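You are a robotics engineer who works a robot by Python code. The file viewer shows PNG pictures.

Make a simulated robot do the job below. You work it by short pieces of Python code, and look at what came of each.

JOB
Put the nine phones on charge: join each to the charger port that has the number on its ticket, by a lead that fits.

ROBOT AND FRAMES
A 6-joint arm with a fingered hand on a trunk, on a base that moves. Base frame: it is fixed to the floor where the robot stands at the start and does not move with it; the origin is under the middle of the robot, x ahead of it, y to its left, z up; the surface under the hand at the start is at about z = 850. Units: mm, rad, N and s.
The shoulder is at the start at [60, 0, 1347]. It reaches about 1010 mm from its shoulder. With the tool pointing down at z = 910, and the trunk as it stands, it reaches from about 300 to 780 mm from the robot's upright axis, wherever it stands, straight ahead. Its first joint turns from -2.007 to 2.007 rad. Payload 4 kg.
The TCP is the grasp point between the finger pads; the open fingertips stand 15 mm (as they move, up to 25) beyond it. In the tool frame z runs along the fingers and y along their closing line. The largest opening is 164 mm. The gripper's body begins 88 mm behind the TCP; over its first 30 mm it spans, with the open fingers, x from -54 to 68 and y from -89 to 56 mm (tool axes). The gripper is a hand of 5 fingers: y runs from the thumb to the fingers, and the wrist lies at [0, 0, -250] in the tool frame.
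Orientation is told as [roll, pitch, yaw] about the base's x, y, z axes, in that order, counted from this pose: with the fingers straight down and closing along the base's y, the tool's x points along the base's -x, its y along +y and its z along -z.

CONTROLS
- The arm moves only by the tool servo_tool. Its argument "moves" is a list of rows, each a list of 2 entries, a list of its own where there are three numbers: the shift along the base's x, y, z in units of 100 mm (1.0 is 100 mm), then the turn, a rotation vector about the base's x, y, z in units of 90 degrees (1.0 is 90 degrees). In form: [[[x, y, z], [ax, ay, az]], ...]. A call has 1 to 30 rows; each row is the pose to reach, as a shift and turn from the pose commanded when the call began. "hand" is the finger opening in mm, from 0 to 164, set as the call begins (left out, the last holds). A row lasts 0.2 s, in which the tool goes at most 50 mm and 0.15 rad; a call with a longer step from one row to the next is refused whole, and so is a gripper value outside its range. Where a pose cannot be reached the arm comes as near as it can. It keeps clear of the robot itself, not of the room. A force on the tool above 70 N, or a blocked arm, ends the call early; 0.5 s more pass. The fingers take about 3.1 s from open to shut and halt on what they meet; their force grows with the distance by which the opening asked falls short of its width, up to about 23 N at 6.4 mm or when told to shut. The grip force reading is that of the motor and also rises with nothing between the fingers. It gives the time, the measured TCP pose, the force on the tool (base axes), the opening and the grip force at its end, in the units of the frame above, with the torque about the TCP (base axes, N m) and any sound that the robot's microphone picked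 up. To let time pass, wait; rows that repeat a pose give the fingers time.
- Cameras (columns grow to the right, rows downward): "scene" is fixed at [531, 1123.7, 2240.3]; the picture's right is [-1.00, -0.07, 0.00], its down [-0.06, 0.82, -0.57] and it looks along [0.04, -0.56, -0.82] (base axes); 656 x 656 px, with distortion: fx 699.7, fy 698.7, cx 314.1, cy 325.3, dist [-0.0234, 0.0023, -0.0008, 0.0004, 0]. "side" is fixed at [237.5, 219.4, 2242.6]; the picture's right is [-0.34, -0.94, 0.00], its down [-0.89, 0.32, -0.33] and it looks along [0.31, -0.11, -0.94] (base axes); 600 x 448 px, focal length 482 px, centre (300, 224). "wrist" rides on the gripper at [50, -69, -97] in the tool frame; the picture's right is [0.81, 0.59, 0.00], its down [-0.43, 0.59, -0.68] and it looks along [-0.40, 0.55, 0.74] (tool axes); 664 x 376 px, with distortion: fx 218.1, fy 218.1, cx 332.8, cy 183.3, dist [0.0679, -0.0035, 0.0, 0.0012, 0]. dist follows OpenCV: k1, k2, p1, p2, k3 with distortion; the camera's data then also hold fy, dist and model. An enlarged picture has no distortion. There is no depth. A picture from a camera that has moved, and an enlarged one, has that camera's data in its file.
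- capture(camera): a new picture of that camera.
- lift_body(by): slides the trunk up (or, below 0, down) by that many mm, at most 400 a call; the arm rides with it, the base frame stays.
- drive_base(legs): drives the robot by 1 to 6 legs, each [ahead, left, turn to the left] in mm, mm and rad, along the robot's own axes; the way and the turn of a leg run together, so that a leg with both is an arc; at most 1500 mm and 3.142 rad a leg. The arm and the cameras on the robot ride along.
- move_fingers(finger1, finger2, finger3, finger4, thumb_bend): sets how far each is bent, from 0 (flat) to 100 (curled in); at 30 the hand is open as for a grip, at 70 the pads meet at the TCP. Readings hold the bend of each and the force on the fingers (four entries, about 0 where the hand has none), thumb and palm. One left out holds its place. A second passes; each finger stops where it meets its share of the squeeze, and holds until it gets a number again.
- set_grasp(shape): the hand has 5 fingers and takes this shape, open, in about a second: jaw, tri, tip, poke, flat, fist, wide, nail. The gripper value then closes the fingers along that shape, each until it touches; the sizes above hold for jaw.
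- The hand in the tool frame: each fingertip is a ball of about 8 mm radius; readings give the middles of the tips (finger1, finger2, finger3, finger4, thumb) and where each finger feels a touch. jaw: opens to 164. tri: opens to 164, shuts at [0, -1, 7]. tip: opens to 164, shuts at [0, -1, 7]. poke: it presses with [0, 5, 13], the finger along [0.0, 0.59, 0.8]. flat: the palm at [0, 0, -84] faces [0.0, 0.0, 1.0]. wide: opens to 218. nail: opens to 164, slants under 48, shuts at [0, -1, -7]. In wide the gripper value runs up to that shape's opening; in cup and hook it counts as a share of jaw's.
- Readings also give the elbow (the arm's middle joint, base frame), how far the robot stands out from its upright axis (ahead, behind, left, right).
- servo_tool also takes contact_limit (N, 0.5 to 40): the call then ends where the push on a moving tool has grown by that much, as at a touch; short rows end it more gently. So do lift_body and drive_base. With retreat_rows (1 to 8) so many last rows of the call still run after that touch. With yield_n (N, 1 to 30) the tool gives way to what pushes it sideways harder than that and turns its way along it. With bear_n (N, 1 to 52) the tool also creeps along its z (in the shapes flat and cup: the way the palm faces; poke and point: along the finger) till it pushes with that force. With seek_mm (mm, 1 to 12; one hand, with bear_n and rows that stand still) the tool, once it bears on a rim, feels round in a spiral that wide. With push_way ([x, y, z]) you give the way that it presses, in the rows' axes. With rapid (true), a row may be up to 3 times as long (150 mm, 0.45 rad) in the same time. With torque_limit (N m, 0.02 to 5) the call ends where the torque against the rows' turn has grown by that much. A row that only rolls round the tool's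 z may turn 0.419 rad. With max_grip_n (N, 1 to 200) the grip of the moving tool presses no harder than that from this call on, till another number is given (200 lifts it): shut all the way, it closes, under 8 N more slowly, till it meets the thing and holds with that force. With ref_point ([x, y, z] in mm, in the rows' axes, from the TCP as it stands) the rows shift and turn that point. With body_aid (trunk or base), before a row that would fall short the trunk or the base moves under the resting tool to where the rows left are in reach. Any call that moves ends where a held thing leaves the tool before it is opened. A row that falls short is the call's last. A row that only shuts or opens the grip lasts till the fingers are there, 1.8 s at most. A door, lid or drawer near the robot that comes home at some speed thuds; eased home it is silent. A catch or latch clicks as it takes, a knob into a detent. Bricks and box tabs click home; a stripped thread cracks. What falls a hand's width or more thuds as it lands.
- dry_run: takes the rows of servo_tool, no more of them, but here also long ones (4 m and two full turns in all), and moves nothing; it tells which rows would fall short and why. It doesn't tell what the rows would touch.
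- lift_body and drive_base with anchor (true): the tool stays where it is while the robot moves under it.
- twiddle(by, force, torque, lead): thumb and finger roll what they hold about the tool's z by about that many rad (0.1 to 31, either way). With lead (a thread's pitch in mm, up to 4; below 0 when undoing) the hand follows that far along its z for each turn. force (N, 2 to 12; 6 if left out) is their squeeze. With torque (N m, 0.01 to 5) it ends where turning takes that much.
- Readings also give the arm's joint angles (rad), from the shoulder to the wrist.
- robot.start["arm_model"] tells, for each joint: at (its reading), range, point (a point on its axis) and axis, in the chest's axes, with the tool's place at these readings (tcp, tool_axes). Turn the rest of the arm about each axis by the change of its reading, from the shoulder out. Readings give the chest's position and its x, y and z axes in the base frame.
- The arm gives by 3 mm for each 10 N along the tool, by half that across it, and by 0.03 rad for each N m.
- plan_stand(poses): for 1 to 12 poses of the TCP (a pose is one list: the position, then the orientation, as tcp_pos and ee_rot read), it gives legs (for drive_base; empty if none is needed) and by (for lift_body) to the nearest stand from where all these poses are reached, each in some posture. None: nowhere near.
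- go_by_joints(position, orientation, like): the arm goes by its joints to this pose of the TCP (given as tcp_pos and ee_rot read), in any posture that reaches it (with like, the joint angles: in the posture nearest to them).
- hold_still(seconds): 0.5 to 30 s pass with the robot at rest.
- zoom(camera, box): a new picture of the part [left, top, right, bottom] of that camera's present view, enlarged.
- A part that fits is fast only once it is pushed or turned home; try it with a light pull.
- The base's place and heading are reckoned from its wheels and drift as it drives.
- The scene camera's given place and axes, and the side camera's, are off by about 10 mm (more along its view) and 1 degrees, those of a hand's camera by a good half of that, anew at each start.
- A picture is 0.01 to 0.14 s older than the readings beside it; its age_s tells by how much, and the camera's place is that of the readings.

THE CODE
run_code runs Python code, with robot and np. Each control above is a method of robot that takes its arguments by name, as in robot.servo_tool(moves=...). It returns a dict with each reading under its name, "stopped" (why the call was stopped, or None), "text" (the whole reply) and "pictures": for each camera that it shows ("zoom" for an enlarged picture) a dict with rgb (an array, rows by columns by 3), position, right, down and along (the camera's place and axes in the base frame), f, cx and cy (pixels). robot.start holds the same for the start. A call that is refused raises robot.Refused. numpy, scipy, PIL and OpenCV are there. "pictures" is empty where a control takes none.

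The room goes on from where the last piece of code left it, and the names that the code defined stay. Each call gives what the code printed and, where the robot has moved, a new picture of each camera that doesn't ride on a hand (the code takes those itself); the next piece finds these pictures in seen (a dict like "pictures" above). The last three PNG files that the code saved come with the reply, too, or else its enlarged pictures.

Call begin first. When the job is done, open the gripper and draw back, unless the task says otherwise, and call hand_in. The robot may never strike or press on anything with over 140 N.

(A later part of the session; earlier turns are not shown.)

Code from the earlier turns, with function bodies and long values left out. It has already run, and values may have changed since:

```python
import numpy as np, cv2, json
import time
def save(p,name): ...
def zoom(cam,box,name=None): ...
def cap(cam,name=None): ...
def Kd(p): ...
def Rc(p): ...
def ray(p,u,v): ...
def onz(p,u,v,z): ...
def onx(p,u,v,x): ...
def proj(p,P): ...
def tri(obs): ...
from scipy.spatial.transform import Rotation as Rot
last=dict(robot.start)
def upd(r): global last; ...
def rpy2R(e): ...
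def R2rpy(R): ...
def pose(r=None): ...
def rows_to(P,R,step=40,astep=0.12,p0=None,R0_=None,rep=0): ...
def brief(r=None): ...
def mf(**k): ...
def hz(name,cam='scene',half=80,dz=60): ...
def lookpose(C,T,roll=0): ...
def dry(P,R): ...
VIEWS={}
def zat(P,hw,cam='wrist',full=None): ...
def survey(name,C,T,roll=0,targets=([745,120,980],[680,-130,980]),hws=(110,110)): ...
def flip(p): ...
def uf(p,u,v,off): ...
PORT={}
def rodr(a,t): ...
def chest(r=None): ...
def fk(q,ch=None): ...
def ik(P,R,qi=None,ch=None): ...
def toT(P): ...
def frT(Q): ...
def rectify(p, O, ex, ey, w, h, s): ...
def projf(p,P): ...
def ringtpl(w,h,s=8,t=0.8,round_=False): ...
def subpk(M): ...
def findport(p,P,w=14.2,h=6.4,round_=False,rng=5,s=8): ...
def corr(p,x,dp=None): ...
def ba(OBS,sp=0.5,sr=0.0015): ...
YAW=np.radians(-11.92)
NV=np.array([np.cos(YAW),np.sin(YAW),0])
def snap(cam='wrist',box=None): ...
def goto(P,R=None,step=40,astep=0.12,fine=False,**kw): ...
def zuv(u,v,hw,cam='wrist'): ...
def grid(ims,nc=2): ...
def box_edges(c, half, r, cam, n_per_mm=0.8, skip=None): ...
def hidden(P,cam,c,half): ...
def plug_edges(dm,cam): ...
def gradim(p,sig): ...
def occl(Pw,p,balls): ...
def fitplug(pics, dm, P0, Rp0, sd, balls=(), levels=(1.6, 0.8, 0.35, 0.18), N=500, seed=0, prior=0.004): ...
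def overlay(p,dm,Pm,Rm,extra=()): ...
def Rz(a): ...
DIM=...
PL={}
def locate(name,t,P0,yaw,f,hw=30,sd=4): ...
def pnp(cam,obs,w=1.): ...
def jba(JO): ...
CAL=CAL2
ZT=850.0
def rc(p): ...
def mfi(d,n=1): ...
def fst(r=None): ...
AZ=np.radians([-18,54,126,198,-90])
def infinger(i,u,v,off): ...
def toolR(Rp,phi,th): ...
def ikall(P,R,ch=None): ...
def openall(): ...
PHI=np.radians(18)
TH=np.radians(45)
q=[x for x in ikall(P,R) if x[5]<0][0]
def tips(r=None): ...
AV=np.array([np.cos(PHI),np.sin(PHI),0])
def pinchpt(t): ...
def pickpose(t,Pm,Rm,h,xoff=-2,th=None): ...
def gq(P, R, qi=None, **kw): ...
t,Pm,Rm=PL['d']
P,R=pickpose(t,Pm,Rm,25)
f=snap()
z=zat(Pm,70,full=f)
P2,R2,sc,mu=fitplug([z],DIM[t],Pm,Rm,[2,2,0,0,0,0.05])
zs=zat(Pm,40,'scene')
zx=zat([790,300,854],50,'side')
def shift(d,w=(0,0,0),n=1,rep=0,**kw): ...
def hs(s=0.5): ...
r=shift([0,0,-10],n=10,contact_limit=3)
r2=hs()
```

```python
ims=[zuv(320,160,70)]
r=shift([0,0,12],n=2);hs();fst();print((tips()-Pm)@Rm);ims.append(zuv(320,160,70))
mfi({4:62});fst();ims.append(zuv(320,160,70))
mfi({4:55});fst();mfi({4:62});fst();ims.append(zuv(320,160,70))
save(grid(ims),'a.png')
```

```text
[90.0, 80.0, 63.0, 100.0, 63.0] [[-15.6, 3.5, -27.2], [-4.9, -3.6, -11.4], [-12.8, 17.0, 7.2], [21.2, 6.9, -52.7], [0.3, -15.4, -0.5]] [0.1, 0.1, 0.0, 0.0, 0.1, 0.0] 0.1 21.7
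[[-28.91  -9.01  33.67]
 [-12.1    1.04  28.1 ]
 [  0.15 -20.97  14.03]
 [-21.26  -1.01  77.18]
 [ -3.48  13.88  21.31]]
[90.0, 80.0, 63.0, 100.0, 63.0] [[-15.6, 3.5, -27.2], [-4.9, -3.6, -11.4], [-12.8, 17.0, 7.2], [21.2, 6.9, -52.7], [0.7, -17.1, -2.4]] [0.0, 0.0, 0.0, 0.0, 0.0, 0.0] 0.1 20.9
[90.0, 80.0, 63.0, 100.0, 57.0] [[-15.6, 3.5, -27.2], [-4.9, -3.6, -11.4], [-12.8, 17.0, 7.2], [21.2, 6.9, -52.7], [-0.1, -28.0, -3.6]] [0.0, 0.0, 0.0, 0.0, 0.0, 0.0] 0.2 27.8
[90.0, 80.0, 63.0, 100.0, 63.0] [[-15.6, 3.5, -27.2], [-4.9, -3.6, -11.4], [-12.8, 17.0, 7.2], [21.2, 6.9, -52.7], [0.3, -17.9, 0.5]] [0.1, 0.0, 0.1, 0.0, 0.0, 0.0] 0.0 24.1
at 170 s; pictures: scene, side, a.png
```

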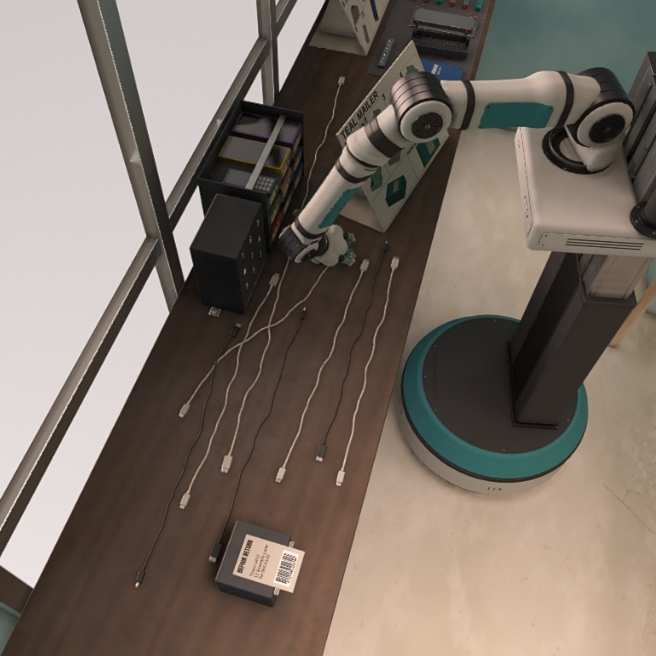

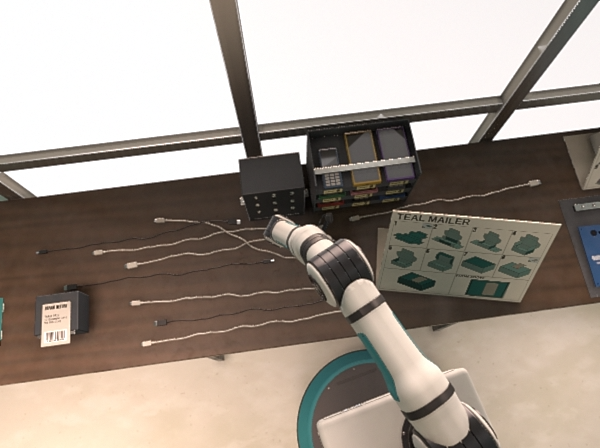

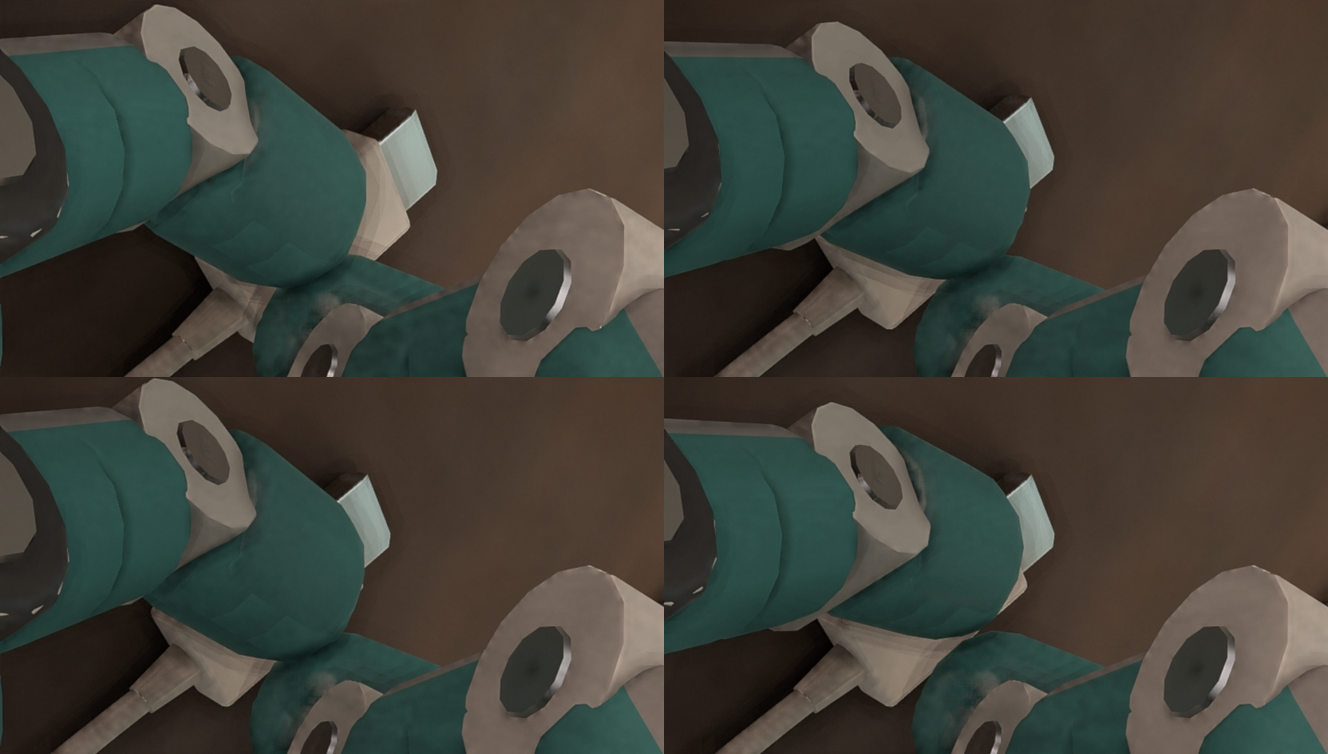

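```python
r=shift([0,0,15],n=2)
mfi({4:30});fst();mfi({4:45});fst();mfi({4:59,2:60});fst();hs(1);fst()
def fine(P,R,tol=0.6,atol=0.006,it=4,**kw):
    for i in range(it):
        p,Rr=pose();d=P-p;w=Rot.from_matrix(R@Rr.T).as_rotvec()
        if np.linalg.norm(d)<tol and np.linalg.norm(w)<atol: break
        n=int(max(1,np.ceil(np.linalg.norm(d)/15),np.ceil(np.linalg.norm(w)/0.08)))
        r=shift(d,w,n=n,rep=1,**kw)
        if r['stopped']: print('STOP',r['stopped']);break
    p,Rr=pose();return P-p
P,R=pickpose(t,Pm,Rm,12)
for i in range(4): print(fine(P,R,it=1),pose()[0])
print((tips()-Pm)@Rm)
```

```text
[90.0, 80.0, 63.0, 100.0, 31.0] [[-15.6, 3.5, -27.2], [-4.9, -3.6, -11.4], [-12.8, 17.0, 7.2], [21.2, 6.9, -52.7], [0.3, -89.0, 7.5]] [0.1, 0.1, 0.0, 0.0, 0.0, 0.0] 0.0 85.1
[90.0, 80.0, 63.0, 100.0, 39.0] [[-15.6, 3.5, -27.2], [-4.9, -3.6, -11.4], [-12.8, 17.0, 7.2], [21.2, 6.9, -52.7], [-0.5, -58.8, 6.5]] [0.0, 0.0, 0.0, 0.0, 0.1, 0.1] 0.1 58.3
[90.0, 80.0, 60.0, 100.0, 60.0] [[-15.6, 3.5, -27.2], [-4.9, -3.6, -11.4], [-16.9, 22.8, 7.0], [21.2, 6.9, -52.7], [-0.3, -26.9, 5.4]] [0.0, 0.0, 0.0, 0.0, 0.1, 0.1] 0.0 32.7
[90.0, 80.0, 60.0, 100.0, 60.0] [[-15.6, 3.5, -27.2], [-4.9, -3.6, -11.4], [-16.9, 22.8, 7.0], [21.2, 6.9, -52.7], [-0.3, -26.9, 5.4]] [0.0, 0.1, 0.1, 0.0, 0.1, 0.1] 0.0 32.6
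[-0.65 -2.61 -0.47] [533.4  -2.  878.6]
[1.15 1.79 0.13] [531.6  -6.4 878. ]
[-0.65 -0.51 -1.67] [533.4  -4.1 879.8]
[1.05 0.69 0.63] [531.7  -5.3 877.5]
[[-30.61  -8.58  33.3 ]
 [-13.76   1.43  27.77]
 [ -3.18 -27.39  12.38]
 [-23.05  -0.57  76.83]
 [ -3.82  25.01  13.93]]
at 178 s; pictures: scene, side
```

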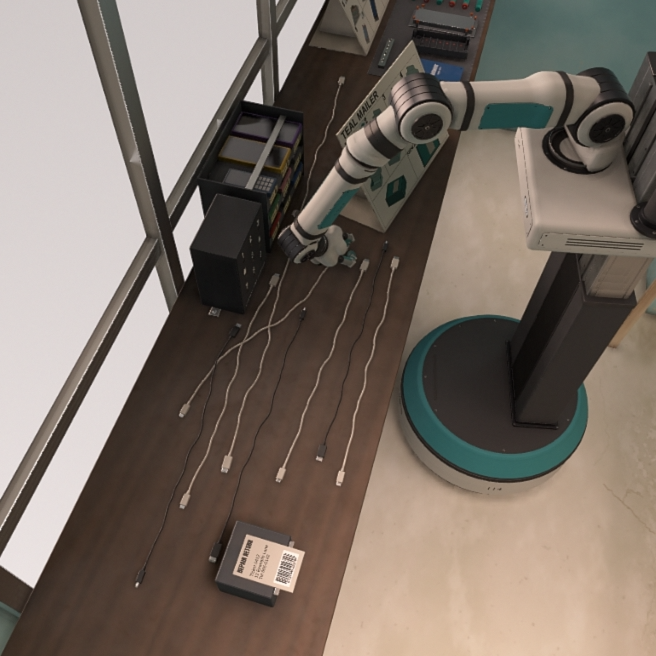

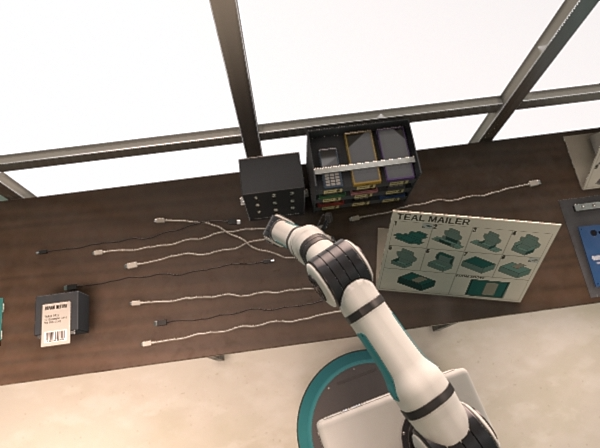

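```python
acc=np.zeros(3);p_0=pose()[0]
for d in [(0,0,0),(0,0,0),(0,0,0.2),(0,0,0.2),(0,0,0.5),(0,0,0.5),(0,0,1),(0,0,1),(0,0,1),(0,0,3),(0,0,3),(0,0,10),(0,0,0),(0,0,10),(0,0,-10),(0,0,-10),(0,0,-10)]:
    r=shift(d,rep=1);acc+=d
    a=pose()[0]-p_0-acc;e1=np.array(last['ee_rot']);hs();b=pose()[0]-p_0-acc
    z=zat(Pm,70);P2,R2,sc,mu=fitplug([z],DIM[t],Pm,Rm,[1.5,1.5,0,0,0,0.01],levels=(0.8,0.35,0.18),N=200)
    print(d,a,b,e1*1000,(P2-Pm)[:2],round(sc,2))
```

```text
(0, 0, 0) [0.1 0.  0.2] [0.1 0.  0.2] [ 296.  737. 1425.] [-0.5   0.37] 0.4
(0, 0, 0) [0.1 0.  0.2] [0.1 0.  0.2] [ 296.  737. 1425.] [-0.43  0.37] 0.4
(0, 0, 0.2) [0.1 0.  0. ] [0.1 0.  0. ] [ 296.  737. 1425.] [-0.42  0.39] 0.4
(0, 0, 0.2) [ 0.1  0.  -0.2] [ 0.1  0.  -0.2] [ 296.  737. 1425.] [-0.44  0.4 ] 0.4
(0, 0, 0.5) [-0.3  1.2  0.1] [-0.2  1.2  0.1] [ 296.  737. 1425.] [1.22 1.37] 0.41
(0, 0, 0.5) [-0.4 -0.8 -0.5] [-0.4 -0.7 -0.5] [ 296.  737. 1425.] [0.08 0.56] 0.42
(0, 0, 1) [-0.4 -0.7 -1.5] [-0.4 -0.7 -1.5] [ 296.  737. 1425.] [0.1  0.56] 0.42
(0, 0, 1) [-0.6 -0.9 -0.1] [-0.5 -0.9 -0.1] [ 296.  737. 1425.] [-0.12  0.12] 0.42
(0, 0, 1) [ 0.4 -0.8 -1.1] [ 0.4 -0.8 -1.1] [ 296.  737. 1425.] [ 0.43 -1.19] 0.44
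(0, 0, 3) [ 0.5  0.3 -0.3] [ 0.5  0.3 -0.4] [ 296.  737. 1425.] [0.82 0.04] 0.4
(0, 0, 3) [ 0.5  1.4 -0.3] [ 0.3  1.4 -0.6] [ 295.  735. 1425.] [-0.68 -0.17] 0.4
(0, 0, 10) [ 1.4  0.7 -0.6] [ 1.5  0.7 -0.6] [ 296.  737. 1425.] [ 1.71 -0.39] 0.31
(0, 0, 0) [ 1.6  0.7 -0.6] [ 1.6  0.7 -0.6] [ 296.  737. 1425.] [ 1.78 -0.41] 0.31
(0, 0, 10) [ 1.4  0.8 -0.8] [ 1.   0.7 -0.9] [ 305.  738. 1436.] [ 0.6  -1.31] 0.21
(0, 0, -10) [0.5 1.  0.6] [0.3 1.  0.8] [ 306.  739. 1434.] [0.49 0.38] 0.34
(0, 0, -10) [-0.6 -0.3  0.3] [-0.5 -0.2  0.6] [ 306.  739. 1435.] [-0.41  0.1 ] 0.41
(0, 0, -10) [ 0.4 -1.8  0.5] [ 0.4 -1.8  0.5] [ 309.  740. 1435.] [ 1.74 -0.07] 0.37
at 195 s; pictures: scene, side, 360_zoom.png, 364_zoom.png, 368_zoom.png
```

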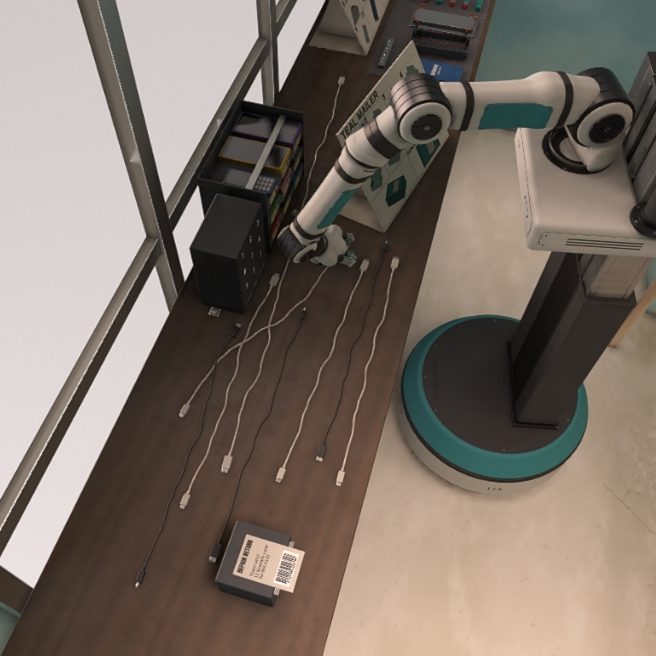

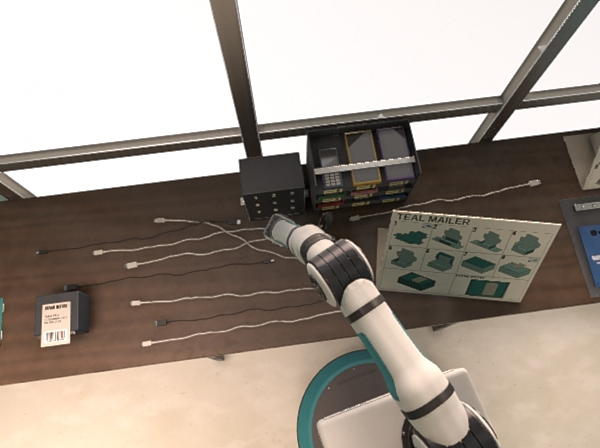

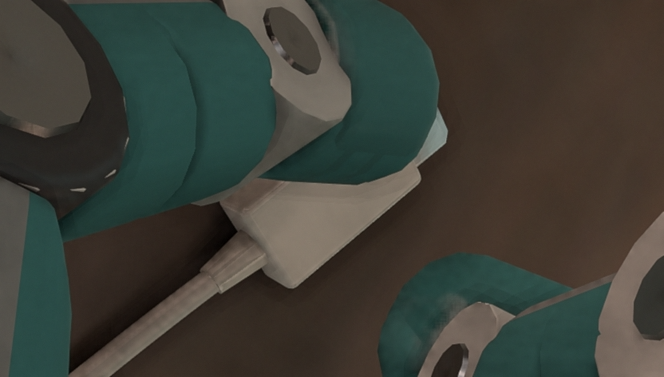

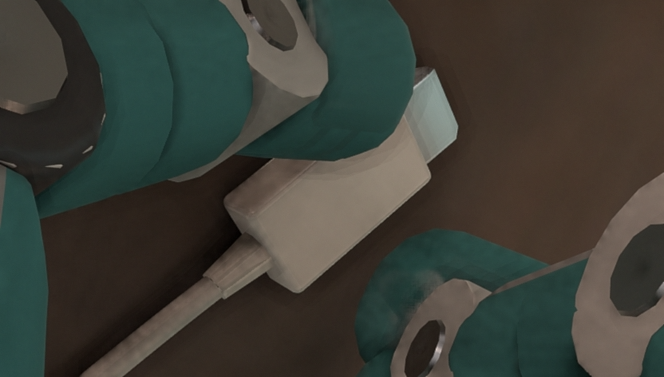

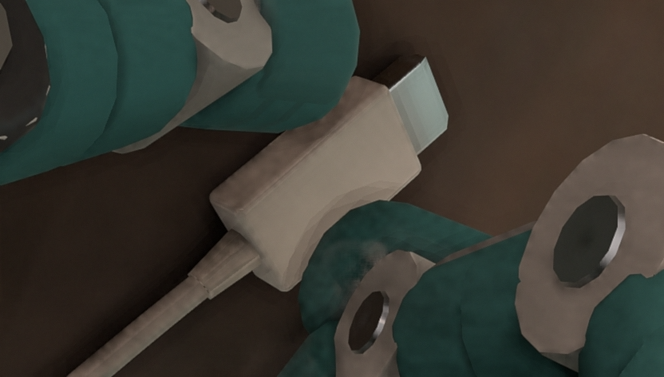

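```python
EST=[*pose()]
def fuse(g=0.3,reset=False):
    p,R=pose()
    w=Rot.from_matrix(R@EST[1].T).as_rotvec()
    if reset or np.linalg.norm(p-EST[0])>4 or np.linalg.norm(w)>0.03: EST[0],EST[1]=p,R
    else: EST[0]=EST[0]+g*(p-EST[0]);EST[1]=Rot.from_rotvec(w*0.6).as_matrix()@EST[1]
def run_rows(rows,g=0.3,**kw):
    # rows: list of (d mm, w rad)
    r=upd(robot.servo_tool(moves=[[(np.array(d,float)/100).tolist(),(np.array(w,float)/(np.pi/2)).tolist()] for d,w in rows],**kw))
    if r['stopped'] or any(k in kw for k in('bear_n','yield_n','seek_mm')): fuse(reset=True)
    else:
        EST[0]=EST[0]+np.array(rows[-1][0]);EST[1]=Rot.from_rotvec(rows[-1][1]).as_matrix()@EST[1];fuse(g)
    return r
def shift(d,w=(0,0,0),n=1,rep=0,**kw):
    d=np.array(d,float);w=np.array(w,float);rows=[(d*k/n,w*k/n) for k in range(1,n+1)]
    return run_rows(rows+[rows[-1]]*rep,**kw)
def goto(P,R=None,step=30,astep=0.1,rep=1,**kw):
    if R is None: R=EST[1]
    while True:
        d=np.array(P,float)-EST[0];w=Rot.from_matrix(R@EST[1].T).as_rotvec()
        n=int(max(1,np.ceil(np.linalg.norm(d)/step),np.ceil(np.linalg.norm(w)/astep)))
        m=min(n,28)
        r=shift(d*m/n,w*m/n,n=m,rep=rep if m==n else 0,**kw)
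        if r['stopped']: print('STOP',r['stopped'][:150]);return r
        if m==n: break
    p,Rr=pose();e=np.linalg.norm(p-P);ea=np.linalg.norm(Rot.from_matrix(R@Rr.T).as_rotvec())
    if e>5 or ea>0.03: print('goto err',round(e,1),round(ea,3),r['text'][:200])
    return r
def tips(r=None):
    r=r or last;return np.array(r['fingertips'])@EST[1].T+EST[0]
def F(s=0.5):
    r=hs(s);return np.array(r['mean force'])
P,R=pickpose(t,Pm,Rm,8);goto(P,R);print((tips()-Pm)@Rm)
for i in range(9):
    r=shift([0,0,-1],rep=1);Fm=F();print(Fm,last['finger forces'],((tips()-Pm)@Rm)[[2,4]].ravel(),last.get('touch'))
    if Fm[2]>1.5: break
ims=[zuv(320,160,70)]
r=mfi({4:66,2:66});fst();print(r.get('touch'),r.get('mean force'));ims.append(zuv(320,160,70))
r=mfi({4:75,2:75});fst();print(r.get('touch'),r.get('mean force'));ims.append(zuv(320,160,70));print((tips()-Pm)@Rm)
save(grid(ims),'a.png')
```

```text
[[-31.73  -8.55  30.12]
 [-14.97   1.61  24.62]
 [ -4.12 -27.11   9.23]
 [-24.3   -0.49  73.66]
 [ -5.22  25.28  10.8 ]]
[0.25 0.26 0.08] [0.1, 0.0, 0.0, 0.0, 0.0, 0.1] [ -4.32 -27.22   7.94  -5.53  25.16   9.57] None
[0.07 0.15 0.24] [0.0, 0.0, 0.1, 0.1, 0.0, 0.0] [ -4.43 -27.17   6.96  -5.68  25.22   8.61] None
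[-0.03 -0.26 -0.14] [0.0, 0.1, 0.0, 0.0, 0.1, 0.1] [ -4.81 -27.28   6.    -6.08  25.1    7.66] None
[ 0.15 -0.07  1.43] [0.0, 0.0, 2.6, 0.0, 0.1, 0.1] [ -4.86 -27.57   4.3   -6.32  24.77   6.44] [None, None, [-20.5, 18.8, 16.1], None, None]
[-0.88  0.48  4.41] [0.1, 0.0, 5.0, 0.0, 0.0, 0.1] [ -4.4  -28.01   4.47  -6.74  24.73   5.51] [None, None, [-19.3, 19.7, 15.8], None, None]
[90.0, 80.0, 65.0, 100.0, 68.0] [[-15.6, 3.5, -27.2], [-4.9, -3.6, -11.4], [-9.8, 13.6, 7.9], [21.2, 6.9, -52.7], [-0.2, -13.1, 3.9]] [0.1, 0.0, 2.0, 0.1, 0.5, 0.0] 1.6 25.0
[None, None, [-12.4, 7.8, 15.2], None, [-4.2, -10.1, 8.7]] [-0.38, 0.59, 2.61]
[90.0, 81.0, 67.0, 100.0, 70.0] [[-16.2, 3.8, -27.8], [-5.7, -3.0, -10.9], [-5.1, 13.1, 7.2], [21.2, 6.9, -52.7], [-0.6, -6.7, 2.0]] [0.0, 0.1, 14.5, 0.0, 14.3, 0.0] 15.0 20.7
[None, None, [-8.8, 11.3, 14.5], None, [-3.8, -4.6, 4.3]] [0.4, -0.07, 1.52]
[[-33.96  -9.65  24.88]
 [-16.5    0.22  18.55]
 [  0.34 -14.76   9.65]
 [-25.86  -1.1   68.35]
 [ -4.79   5.42  12.08]]
at 205 s; pictures: scene, side, a.png
```

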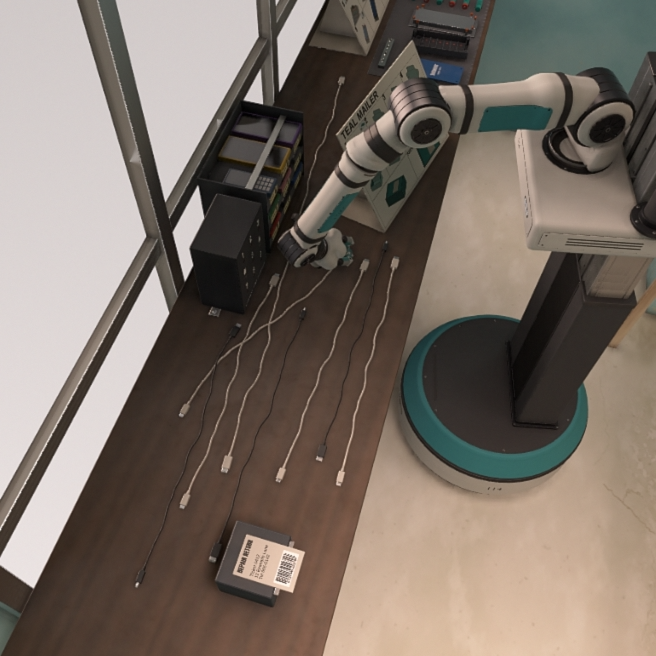

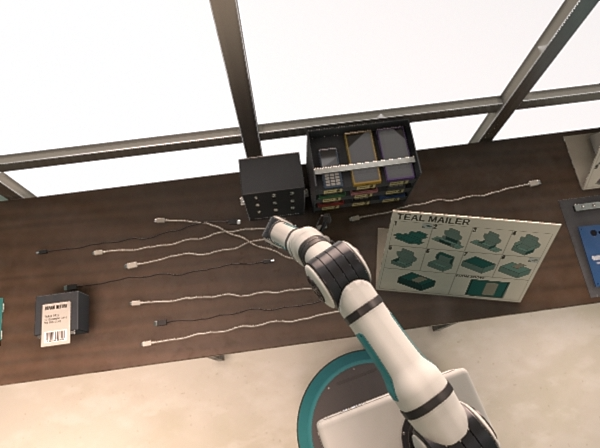

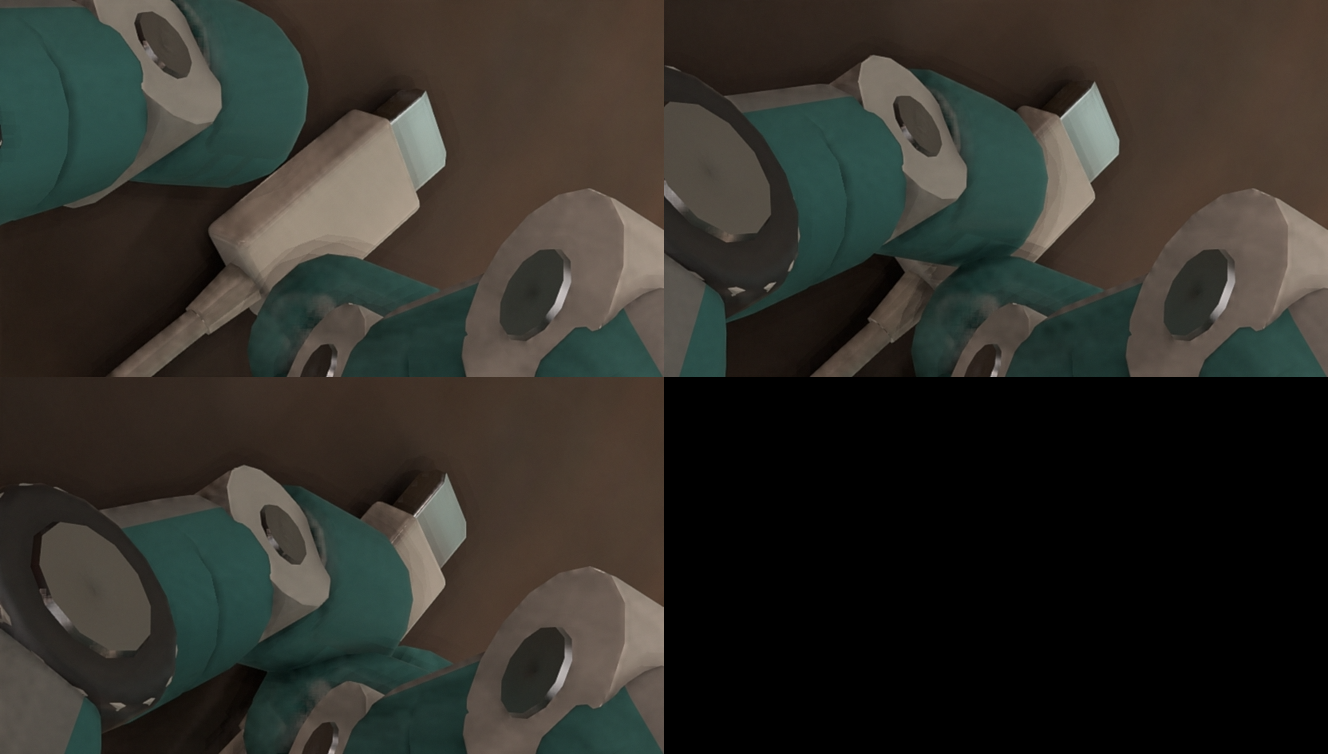

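```python
tp,tR=EST[0].copy(),EST[1].copy()
HP0=tR.T@(Pm-tp);HR0=tR.T@Rm
r=shift([0,0,40],n=8);print(brief());fst();print(last.get('touch'))
z=zuv(320,160,70);Pe=EST[0]+EST[1]@HP0;Re=EST[1]@HR0
zs=zat(Pe,35,'scene');zd=zat(Pe,35,'side')
save(grid([overlay(z,DIM[t],Pe,Re),overlay(zd,DIM[t],Pe,Re)]),'a.png');save(overlay(zs,DIM[t],Pe,Re),'b.png')
```

```text
{'stopped': None, 'time': 206.5, 'tcp_pos': [533.6, -3.6, 907.5], 'ee_rot': [0.294, 0.739, 1.433], 'wrist_force': [-0.5, -0.7, -0.5], 'grip_width': 20.0, 'finger_force': 10.6, 'finger forces': [0.1, 0.1, 8.7, 0.0, 14.1, 0.1]}
[90.0, 81.0, 66.0, 100.0, 70.0] [[-15.7, 3.8, -29.1], [-6.8, -2.8, -12.1], [-7.2, 12.3, 8.4], [21.2, 6.9, -52.7], [0.1, -5.7, 1.7]] [0.1, 0.1, 8.7, 0.0, 14.1, 0.1] 10.6 20.0
[None, None, [-12.8, 9.0, 17.2], None, [-4.6, -4.3, 3.0]]
at 207 s; pictures: scene, side, a.png, b.png
```

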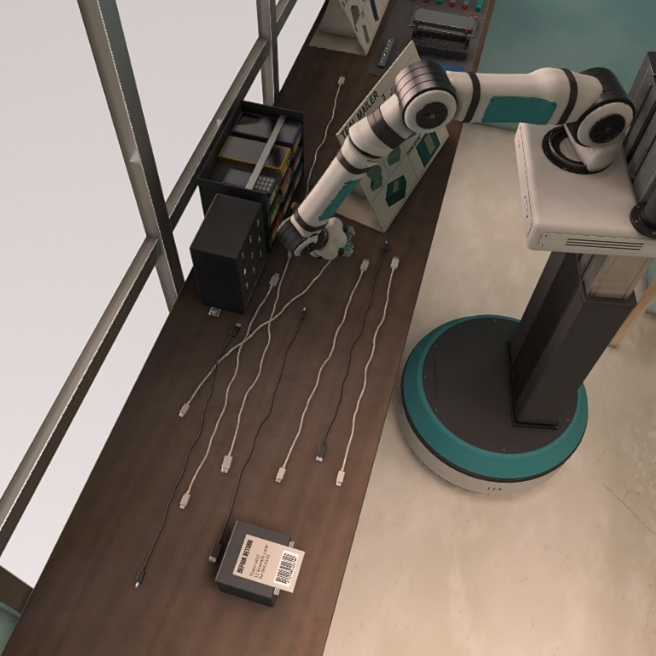

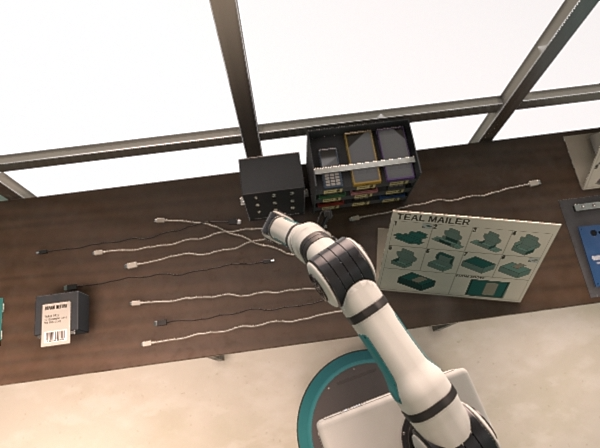

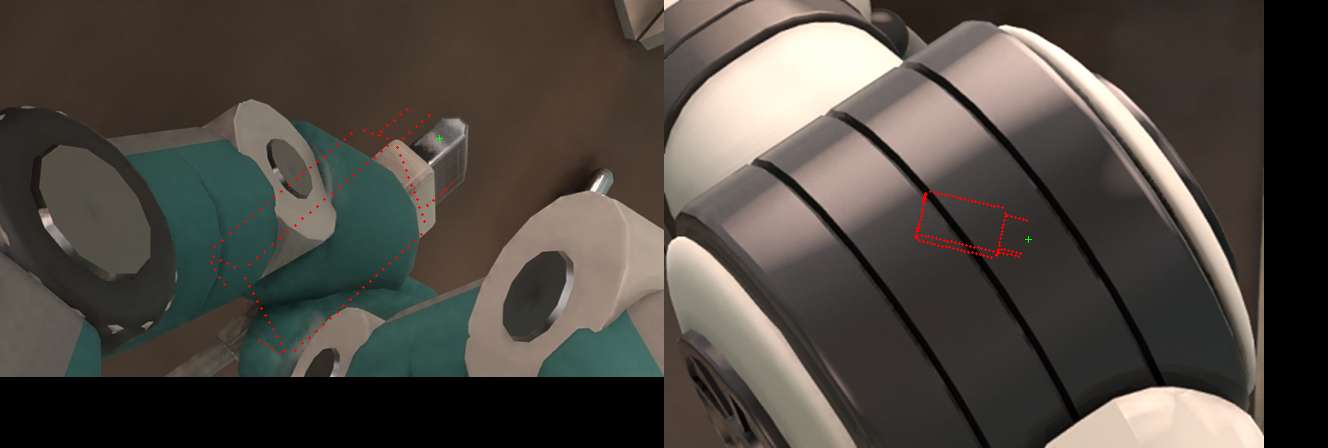

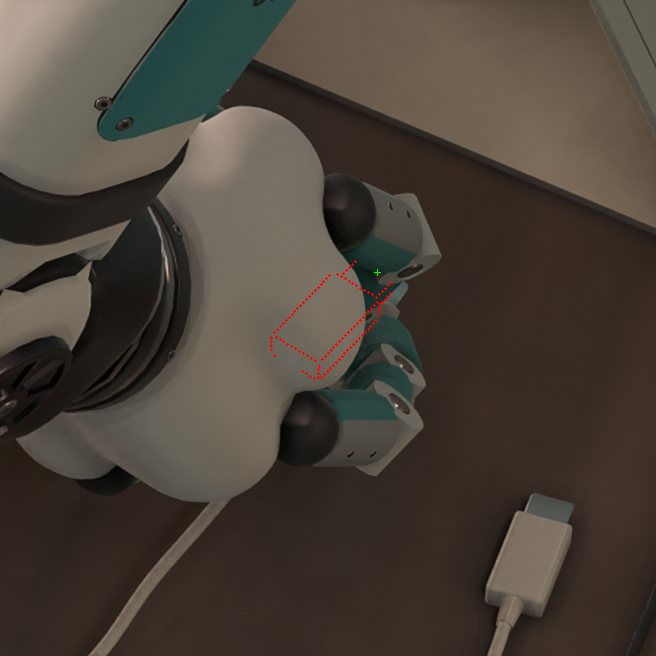

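```python
R=toolR(Rz(np.radians(-70)),PHI,TH);gq(np.array([560,60,940.]),R,step=15,astep=0.08);fst()
R=toolR(Rz(YAW),PHI,TH);gq(np.array([620,170,940.]),R,step=15,astep=0.08);hs();fst();print(last.get('touch'),last['joint angles'])
def snap(cam='wrist',box=None):
    r=robot.capture(camera=cam) if box is None else robot.zoom(camera=cam,box=[int(round(b)) for b in box])
    raw=dict(r['pictures'][cam if box is None else 'zoom']); raw['cam']=cam
    p=corr(raw,CAL[cam]);p['raw']=raw
    if cam=='wrist':   # place the camera by the filtered pose
        p['position']=EST[0]+EST[1]@CT;p['right'],p['down'],p['along']=CR@EST[1].T
    p['tp'],p['tR']=EST[0].copy(),EST[1].copy()
    return p
cs=[];rs=[]
for v,L in VIEWS.items():
    raw=L[0].get('raw',L[0]);q=corr(raw,CAL['wrist']);cs.append(raw['tR'].T@(q['position']-raw['tp']));rs.append(Rc(q)@raw['tR'])
print(np.array(cs))
CT=np.mean(cs,0);u,s_,vt=np.linalg.svd(np.mean(rs,0));CR=u@vt
z=zuv(335,160,56);Pe=EST[0]+EST[1]@HP0;Re=EST[1]@HR0
zs=zat(Pe,25,'scene');zd=zat(Pe,25,'side')
save(grid([overlay(z,DIM[t],Pe,Re),overlay(zd,DIM[t],Pe,Re)]),'a.png');save(overlay(zs,DIM[t],Pe,Re,tips()[[2,4]]),'b.png')
```

```text
[90.0, 81.0, 66.0, 100.0, 70.0] [[-15.7, 3.8, -29.1], [-6.8, -2.8, -12.1], [-7.6, 13.1, 7.7], [21.2, 6.9, -52.7], [0.4, -6.7, -0.1]] [0.1, 0.0, 9.1, 0.1, 14.2, 0.0] 11.7 19.9
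[90.0, 81.0, 66.0, 100.0, 70.0] [[-15.7, 3.8, -29.1], [-6.8, -2.8, -12.1], [-7.6, 13.1, 7.7], [21.2, 6.9, -52.7], [0.5, -4.9, -0.1]] [0.0, 0.1, 9.4, 0.0, 14.8, 0.1] 12.5 19.7
[None, None, [-10.1, 9.6, 17.1], None, [-4.0, -3.0, 3.6]] [-0.487, 0.998, 0.0, 1.939, 0.864, -0.639, 1.038]
[[ 50.8  -67.92 -92.28]
 [ 52.13 -66.18 -93.81]
 [ 51.97 -67.16 -95.15]
 [ 49.83 -67.71 -93.68]
 [ 52.31 -67.91 -94.74]
 [ 50.57 -67.2  -93.26]
 [ 50.18 -68.38 -94.66]
 [ 50.9  -68.52 -92.88]]
at 213 s; pictures: scene, side, a.png, b.png
```

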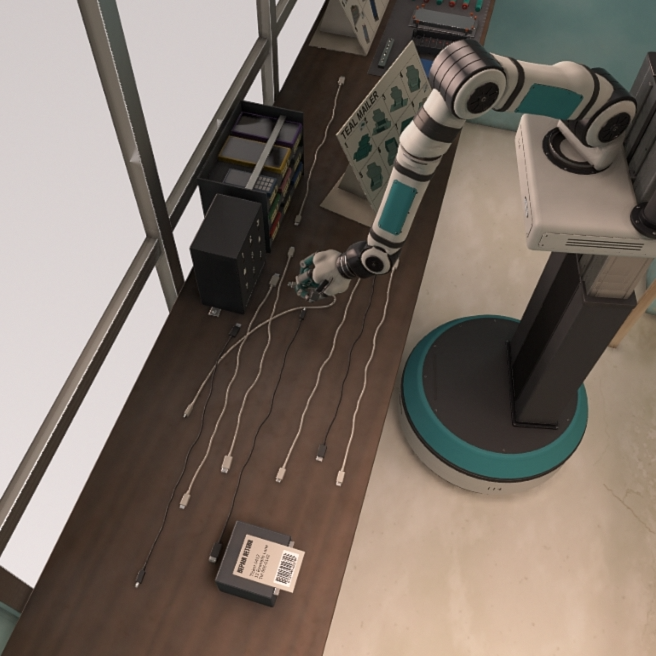

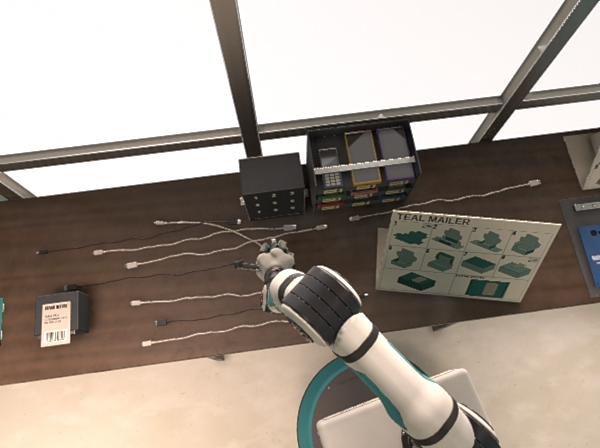

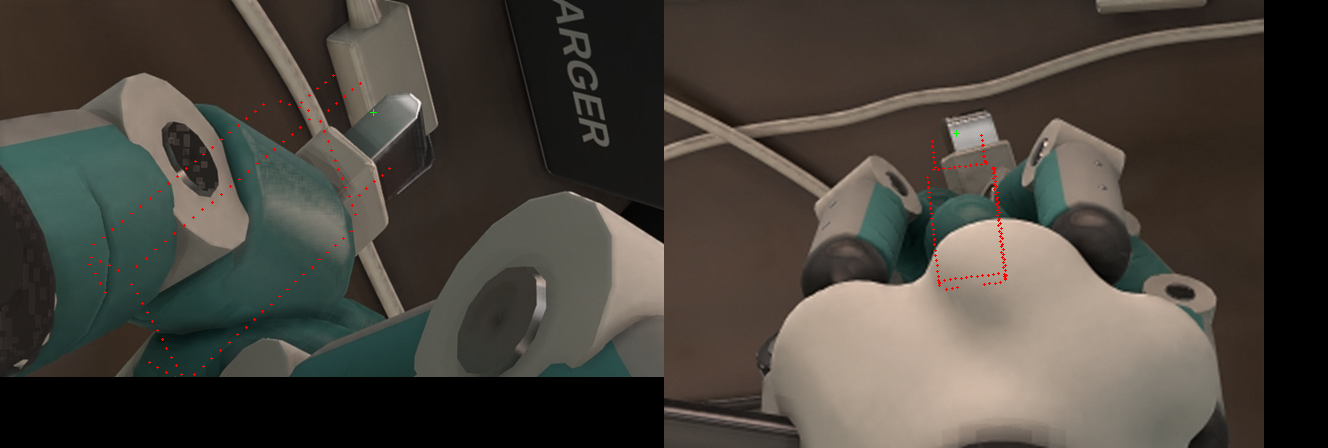

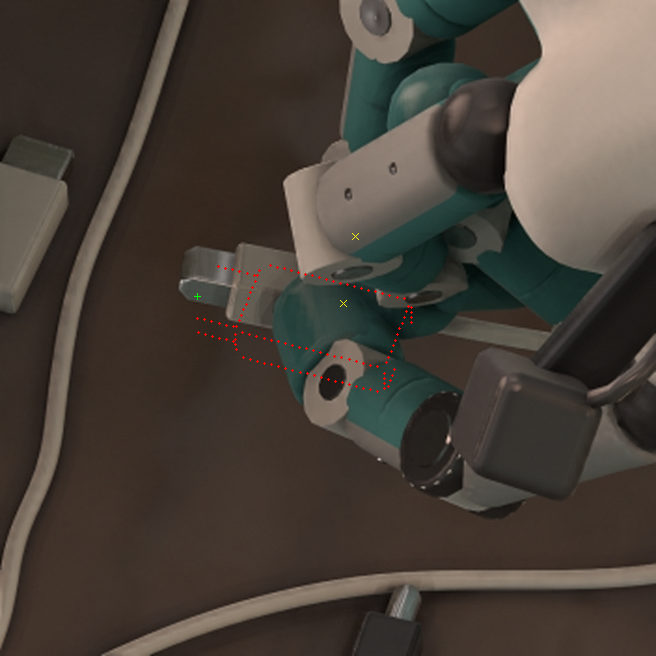

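```python
from scipy.spatial import ConvexHull
for k,c in(('A',1.4),('C',0.9),('B',1.4)): DIM[k]['c']=c
DIM['A']['l']=9.2
_SH={}
def shellmesh(dm):
    key=tuple(sorted(dm.items()))
    if key in _SH: return _SH[key]
    x0=dm['L']/2;x1=x0+dm['l'];c=dm['c'];cl=dm.get('cl',c)
    if dm['w']==dm['h']:
        a=np.arange(16)*np.pi/8;ring=lambda x,d:[[x,(dm['w']/2-d)*np.cos(u),(dm['w']/2-d)*np.sin(u)] for u in a]
    else: ring=lambda x,d:[[x,sy*(dm['w']/2-d),sz*(dm['h']/2-d)] for sy,sz in((1,1),(-1,1),(-1,-1),(1,-1))]
    V=np.array(ring(x0,0)+ring(x1-cl,0)+ring(x1,c));H=ConvexHull(V);E=[]
    for i,sx in enumerate(H.simplices):
        for j,nb in enumerate(H.neighbors[i]):
            if nb>i and H.equations[i,:3]@H.equations[nb,:3]<0.999:
                e=[sx[m] for m in range(3) if m!=j]
                if V[e,0].max()>x0+0.1: E.append((V[e[0]],V[e[1]],H.equations[i,:3],H.equations[nb,:3]))
    _SH[key]=E;return E
def plug_edges(dm,cam):
    hb=np.array([dm['L'],dm['W'],dm['H']])/2
    P,D,W=box_edges([0,0,0],hb,0.9,cam,1.0)
    cs=[dm['L']/2+(dm['l']-0.6)/2,0,0];hs_=np.array([dm['l']-0.6,dm['w'],dm['h']])/2
    k=~hidden(P,cam,cs,hs_)&~hidden(P,cam,[-dm['L']/2-4,0,0],np.array([4,2.6,2.6]));P,D,W=P[k],D[k],W[k]
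    P2=[];D2=[];W2=[]
    for a,b,n1,n2 in shellmesh(dm):
        v=cam-a;f1=v@n1>0;f2=v@n2>0
        if not(f1 or f2) or (f1 and f2 and dm['w']==dm['h']): continue
        Ln=np.linalg.norm(b-a);n=max(1,int(round(Ln*1.3)))
        for u in (np.arange(n)+0.5)/n: P2.append(a+(b-a)*u);D2.append((b-a)/Ln);W2.append((0.4 if f1 and f2 else 0.9)*min(1,Ln*1.3))
    # line where the shell meets the body, when the front face is seen
    if cam[0]>dm['L']/2 and dm['w']!=dm['h']:
        for ax,o in((1,2),(2,1)):
            h=[0,dm['w']/2,dm['h']/2]
            if abs(cam[o])>h[o]:
                n=int(2*h[ax])
                for u in (np.arange(n)+0.5)/n*2-1:
                    q=np.array([dm['L']/2+0.02,0,0]);q[ax]=u*h[ax];q[o]=np.sign(cam[o])*h[o];P2.append(q);D2.append(np.eye(3)[ax]);W2.append(0.8)
    P2,D2,W2=np.array(P2),np.array(D2),np.array(W2)
    k=~hidden(P2,cam,[0,0,0],hb)
    return np.vstack([P,P2[k]]),np.vstack([D,D2[k]]),np.r_[W,W2[k]]
FB=[0,30,50,62,66,79,84,90,100]
FPIP=np.array([(82,-52),(73.8,-46.8),(66,-43),(56,-40.5),(50,-39),(43,-37),(37,-38),(33,-39),(25,-41)]);FDIP=np.array([(103,-27),(85.8,-14.2),(60,-9),(38,-11),(31.3,-9.5),(16.7,-13.8),(11,-18),(4,-23),(-8,-33)])
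def handballs(r=None,body=True):
    r=r or last;B=[]
    for i in range(5):
        a=np.array([np.cos(AZ[i]),np.sin(AZ[i]),0]);b=r['bend'][i];mk=lambda rz:a*rz[0]+[0,0,rz[1]]
        pip=mk([np.interp(b,FB,FPIP[:,j]) for j in(0,1)]);dip=mk([np.interp(b,FB,FDIP[:,j]) for j in(0,1)]);tip=np.array(r['fingertips'][i]);base=mk((44,-90))
        ch=[tip,(tip+dip)/2,dip,(dip+pip)/2,pip]+[pip+(base-pip)*u for u in(0.25,0.5,0.75,1)]
        B+=[(c,rr) for c,rr in zip(ch,[9.5,10,10.5,10,12,11,11,11,12])]
    if body:
        B+=[(np.array([38*np.cos(u),38*np.sin(u),z]),19) for u in np.arange(10)*np.pi/5+AZ[0] for z in(-100,-122)]
        B+=[(np.array([0,0,-150.]),36),(np.array([0,0,-180.]),30),(np.array([0,0,-215.]),42),(np.array([0,0,-250.]),48)]
        B+=[(CT-CR[2]*10,16),(np.array([40,-55,-122.]),10)]
    return B
def wballs(P=None,R=None,**k):
    if P is None: P,R=EST
    return [(P+R@c,r) for c,r in handballs(**k)]
def fitheld(t,pics,P0,R0_,sd=(3,3,3,0.3,0.15,0.1),**k):
    bl=wballs()[:-2]
    return fitplug(pics,DIM[t],P0,R0_,sd,balls=bl,**k)
def overlay(p,dm,Pm,Rm,extra=(),balls=None):
    im=p['rgb'].copy();E,D,W=plug_edges(dm,Rm.T@(p['position']-Pm));E=E@Rm.T+Pm
    if balls is not None: E=E[~occl(E,p,balls)]
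    for (u,v) in projf(p,E): cv2.circle(im,(int(round(u)),int(round(v))),1,(255,0,0),-1)
    for X in extra:
        u,v=projf(p,X)[0];cv2.drawMarker(im,(int(round(u)),int(round(v))),(255,255,0),cv2.MARKER_TILTED_CROSS,7,1)
    return im
import inspect
def crop(p,P,w,h=None,im=None):
    im=p['rgb'] if im is None else im;h=h or w;u,v=projf(p,P)[0]
    return cv2.getRectSubPix(im,(w,h),(float(u),float(v)))
def eul(Rm,ref=None): return np.degrees(Rot.from_matrix((Rz(YAW) if ref is None else ref).T@Rm).as_euler('xyz'))
def tipof(t,Pm,Rm): return Pm+Rm[:,0]*(DIM[t]['L']/2+DIM[t]['l'])
Xt,e=tri([(z,415,143),(zd,971-664,114),(zs,184,272)]);print(toT(Xt),e,toT(tipof(t,Pe,Re)))
R1=Re@Rot.from_euler('xyz',[0.5,-0.1,0]).as_matrix();P1=Xt-R1[:,0]*23.2
t0=time.time();P2,R2,sc,mu=fitheld(t,[z,zs,zd],P1,R1,sd=(1.5,2,2,0.2,0.1,0.08),levels=(1.0,0.6,0.3,0.18));print(time.time()-t0,toT(P2),toT(tipof(t,P2,R2)),eul(R2),sc)
bl=wballs()[:-2]
save(grid([crop(p,P2+R2[:,0]*14,360,im=overlay(p,DIM[t],P2,R2,balls=bl)) for p in(z,zs,zd)],3),'a.png')
print((tips()-P2)@R2)
```

```text
[602.92 290.65 926.29] [1.5, 0.4, 1.2] [599.46 295.04 924.38]
4.894952774047852 [580.37 289.43 924.26] [603.2  292.33 927.23] [24.94 -7.36  7.26] 0.34191309484902704
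[[-35.08  14.73  27.54]
 [-18.6   16.81  15.88]
 [ -5.36  -4.44  11.55]
 [-19.87  38.41  61.24]
 [ -5.86  16.69   9.6 ]]
at 213 s; pictures: a.png
```

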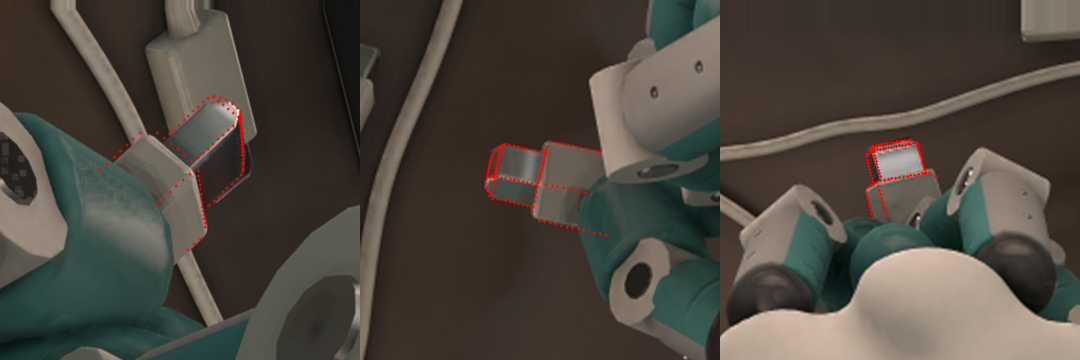

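```python
HELD={}
def sethold(t,Pm,Rm): HELD.update(t=t,P=EST[1].T@(Pm-EST[0]),R=EST[1].T@Rm)
def held(): return EST[0]+EST[1]@HELD['P'],EST[1]@HELD['R']
def tool_for(tip,Rp):
    R=Rp@HELD['R'].T;return np.array(tip)-R@tipof(HELD['t'],HELD['P'],HELD['R']),R
sethold(t,P2,R2)
RP=Rz(YAW)
P,R=tool_for(PORT[7]-15*NV,RP);gq(P,R,step=10,astep=0.05);hs();fst();print(last['joint angles'])
def look3(hw=(56,18,16)):
    Pm,Rm=held();c=Pm+Rm[:,0]*16
    return [zat(c,hw[0]),zat(c,hw[1]*1.0,'scene'),zat(c,hw[2]*1.0,'side')]
pics=look3((56,40,40));f=snap()
Pm,Rm=held();bl=wballs()[:-2]
save(grid([f,overlay(pics[0],DIM[t],Pm,Rm,[PORT[7]],bl)]),'a.png')
save(grid([overlay(p,DIM[t],Pm,Rm,[PORT[7]],bl) for p in pics[1:]]),'b.png')
```

```text
[90.0, 81.0, 66.0, 100.0, 70.0] [[-15.7, 3.8, -29.1], [-6.8, -2.8, -12.1], [-7.6, 13.1, 7.7], [21.2, 6.9, -52.7], [0.5, -4.9, -0.1]] [0.0, 0.0, 9.3, 0.0, 14.5, 0.0] 12.4 19.5
[-0.562, 1.311, 0.0, 1.234, 1.92, -0.873, -0.173]
at 216 s; pictures: scene, side, a.png, b.png
```

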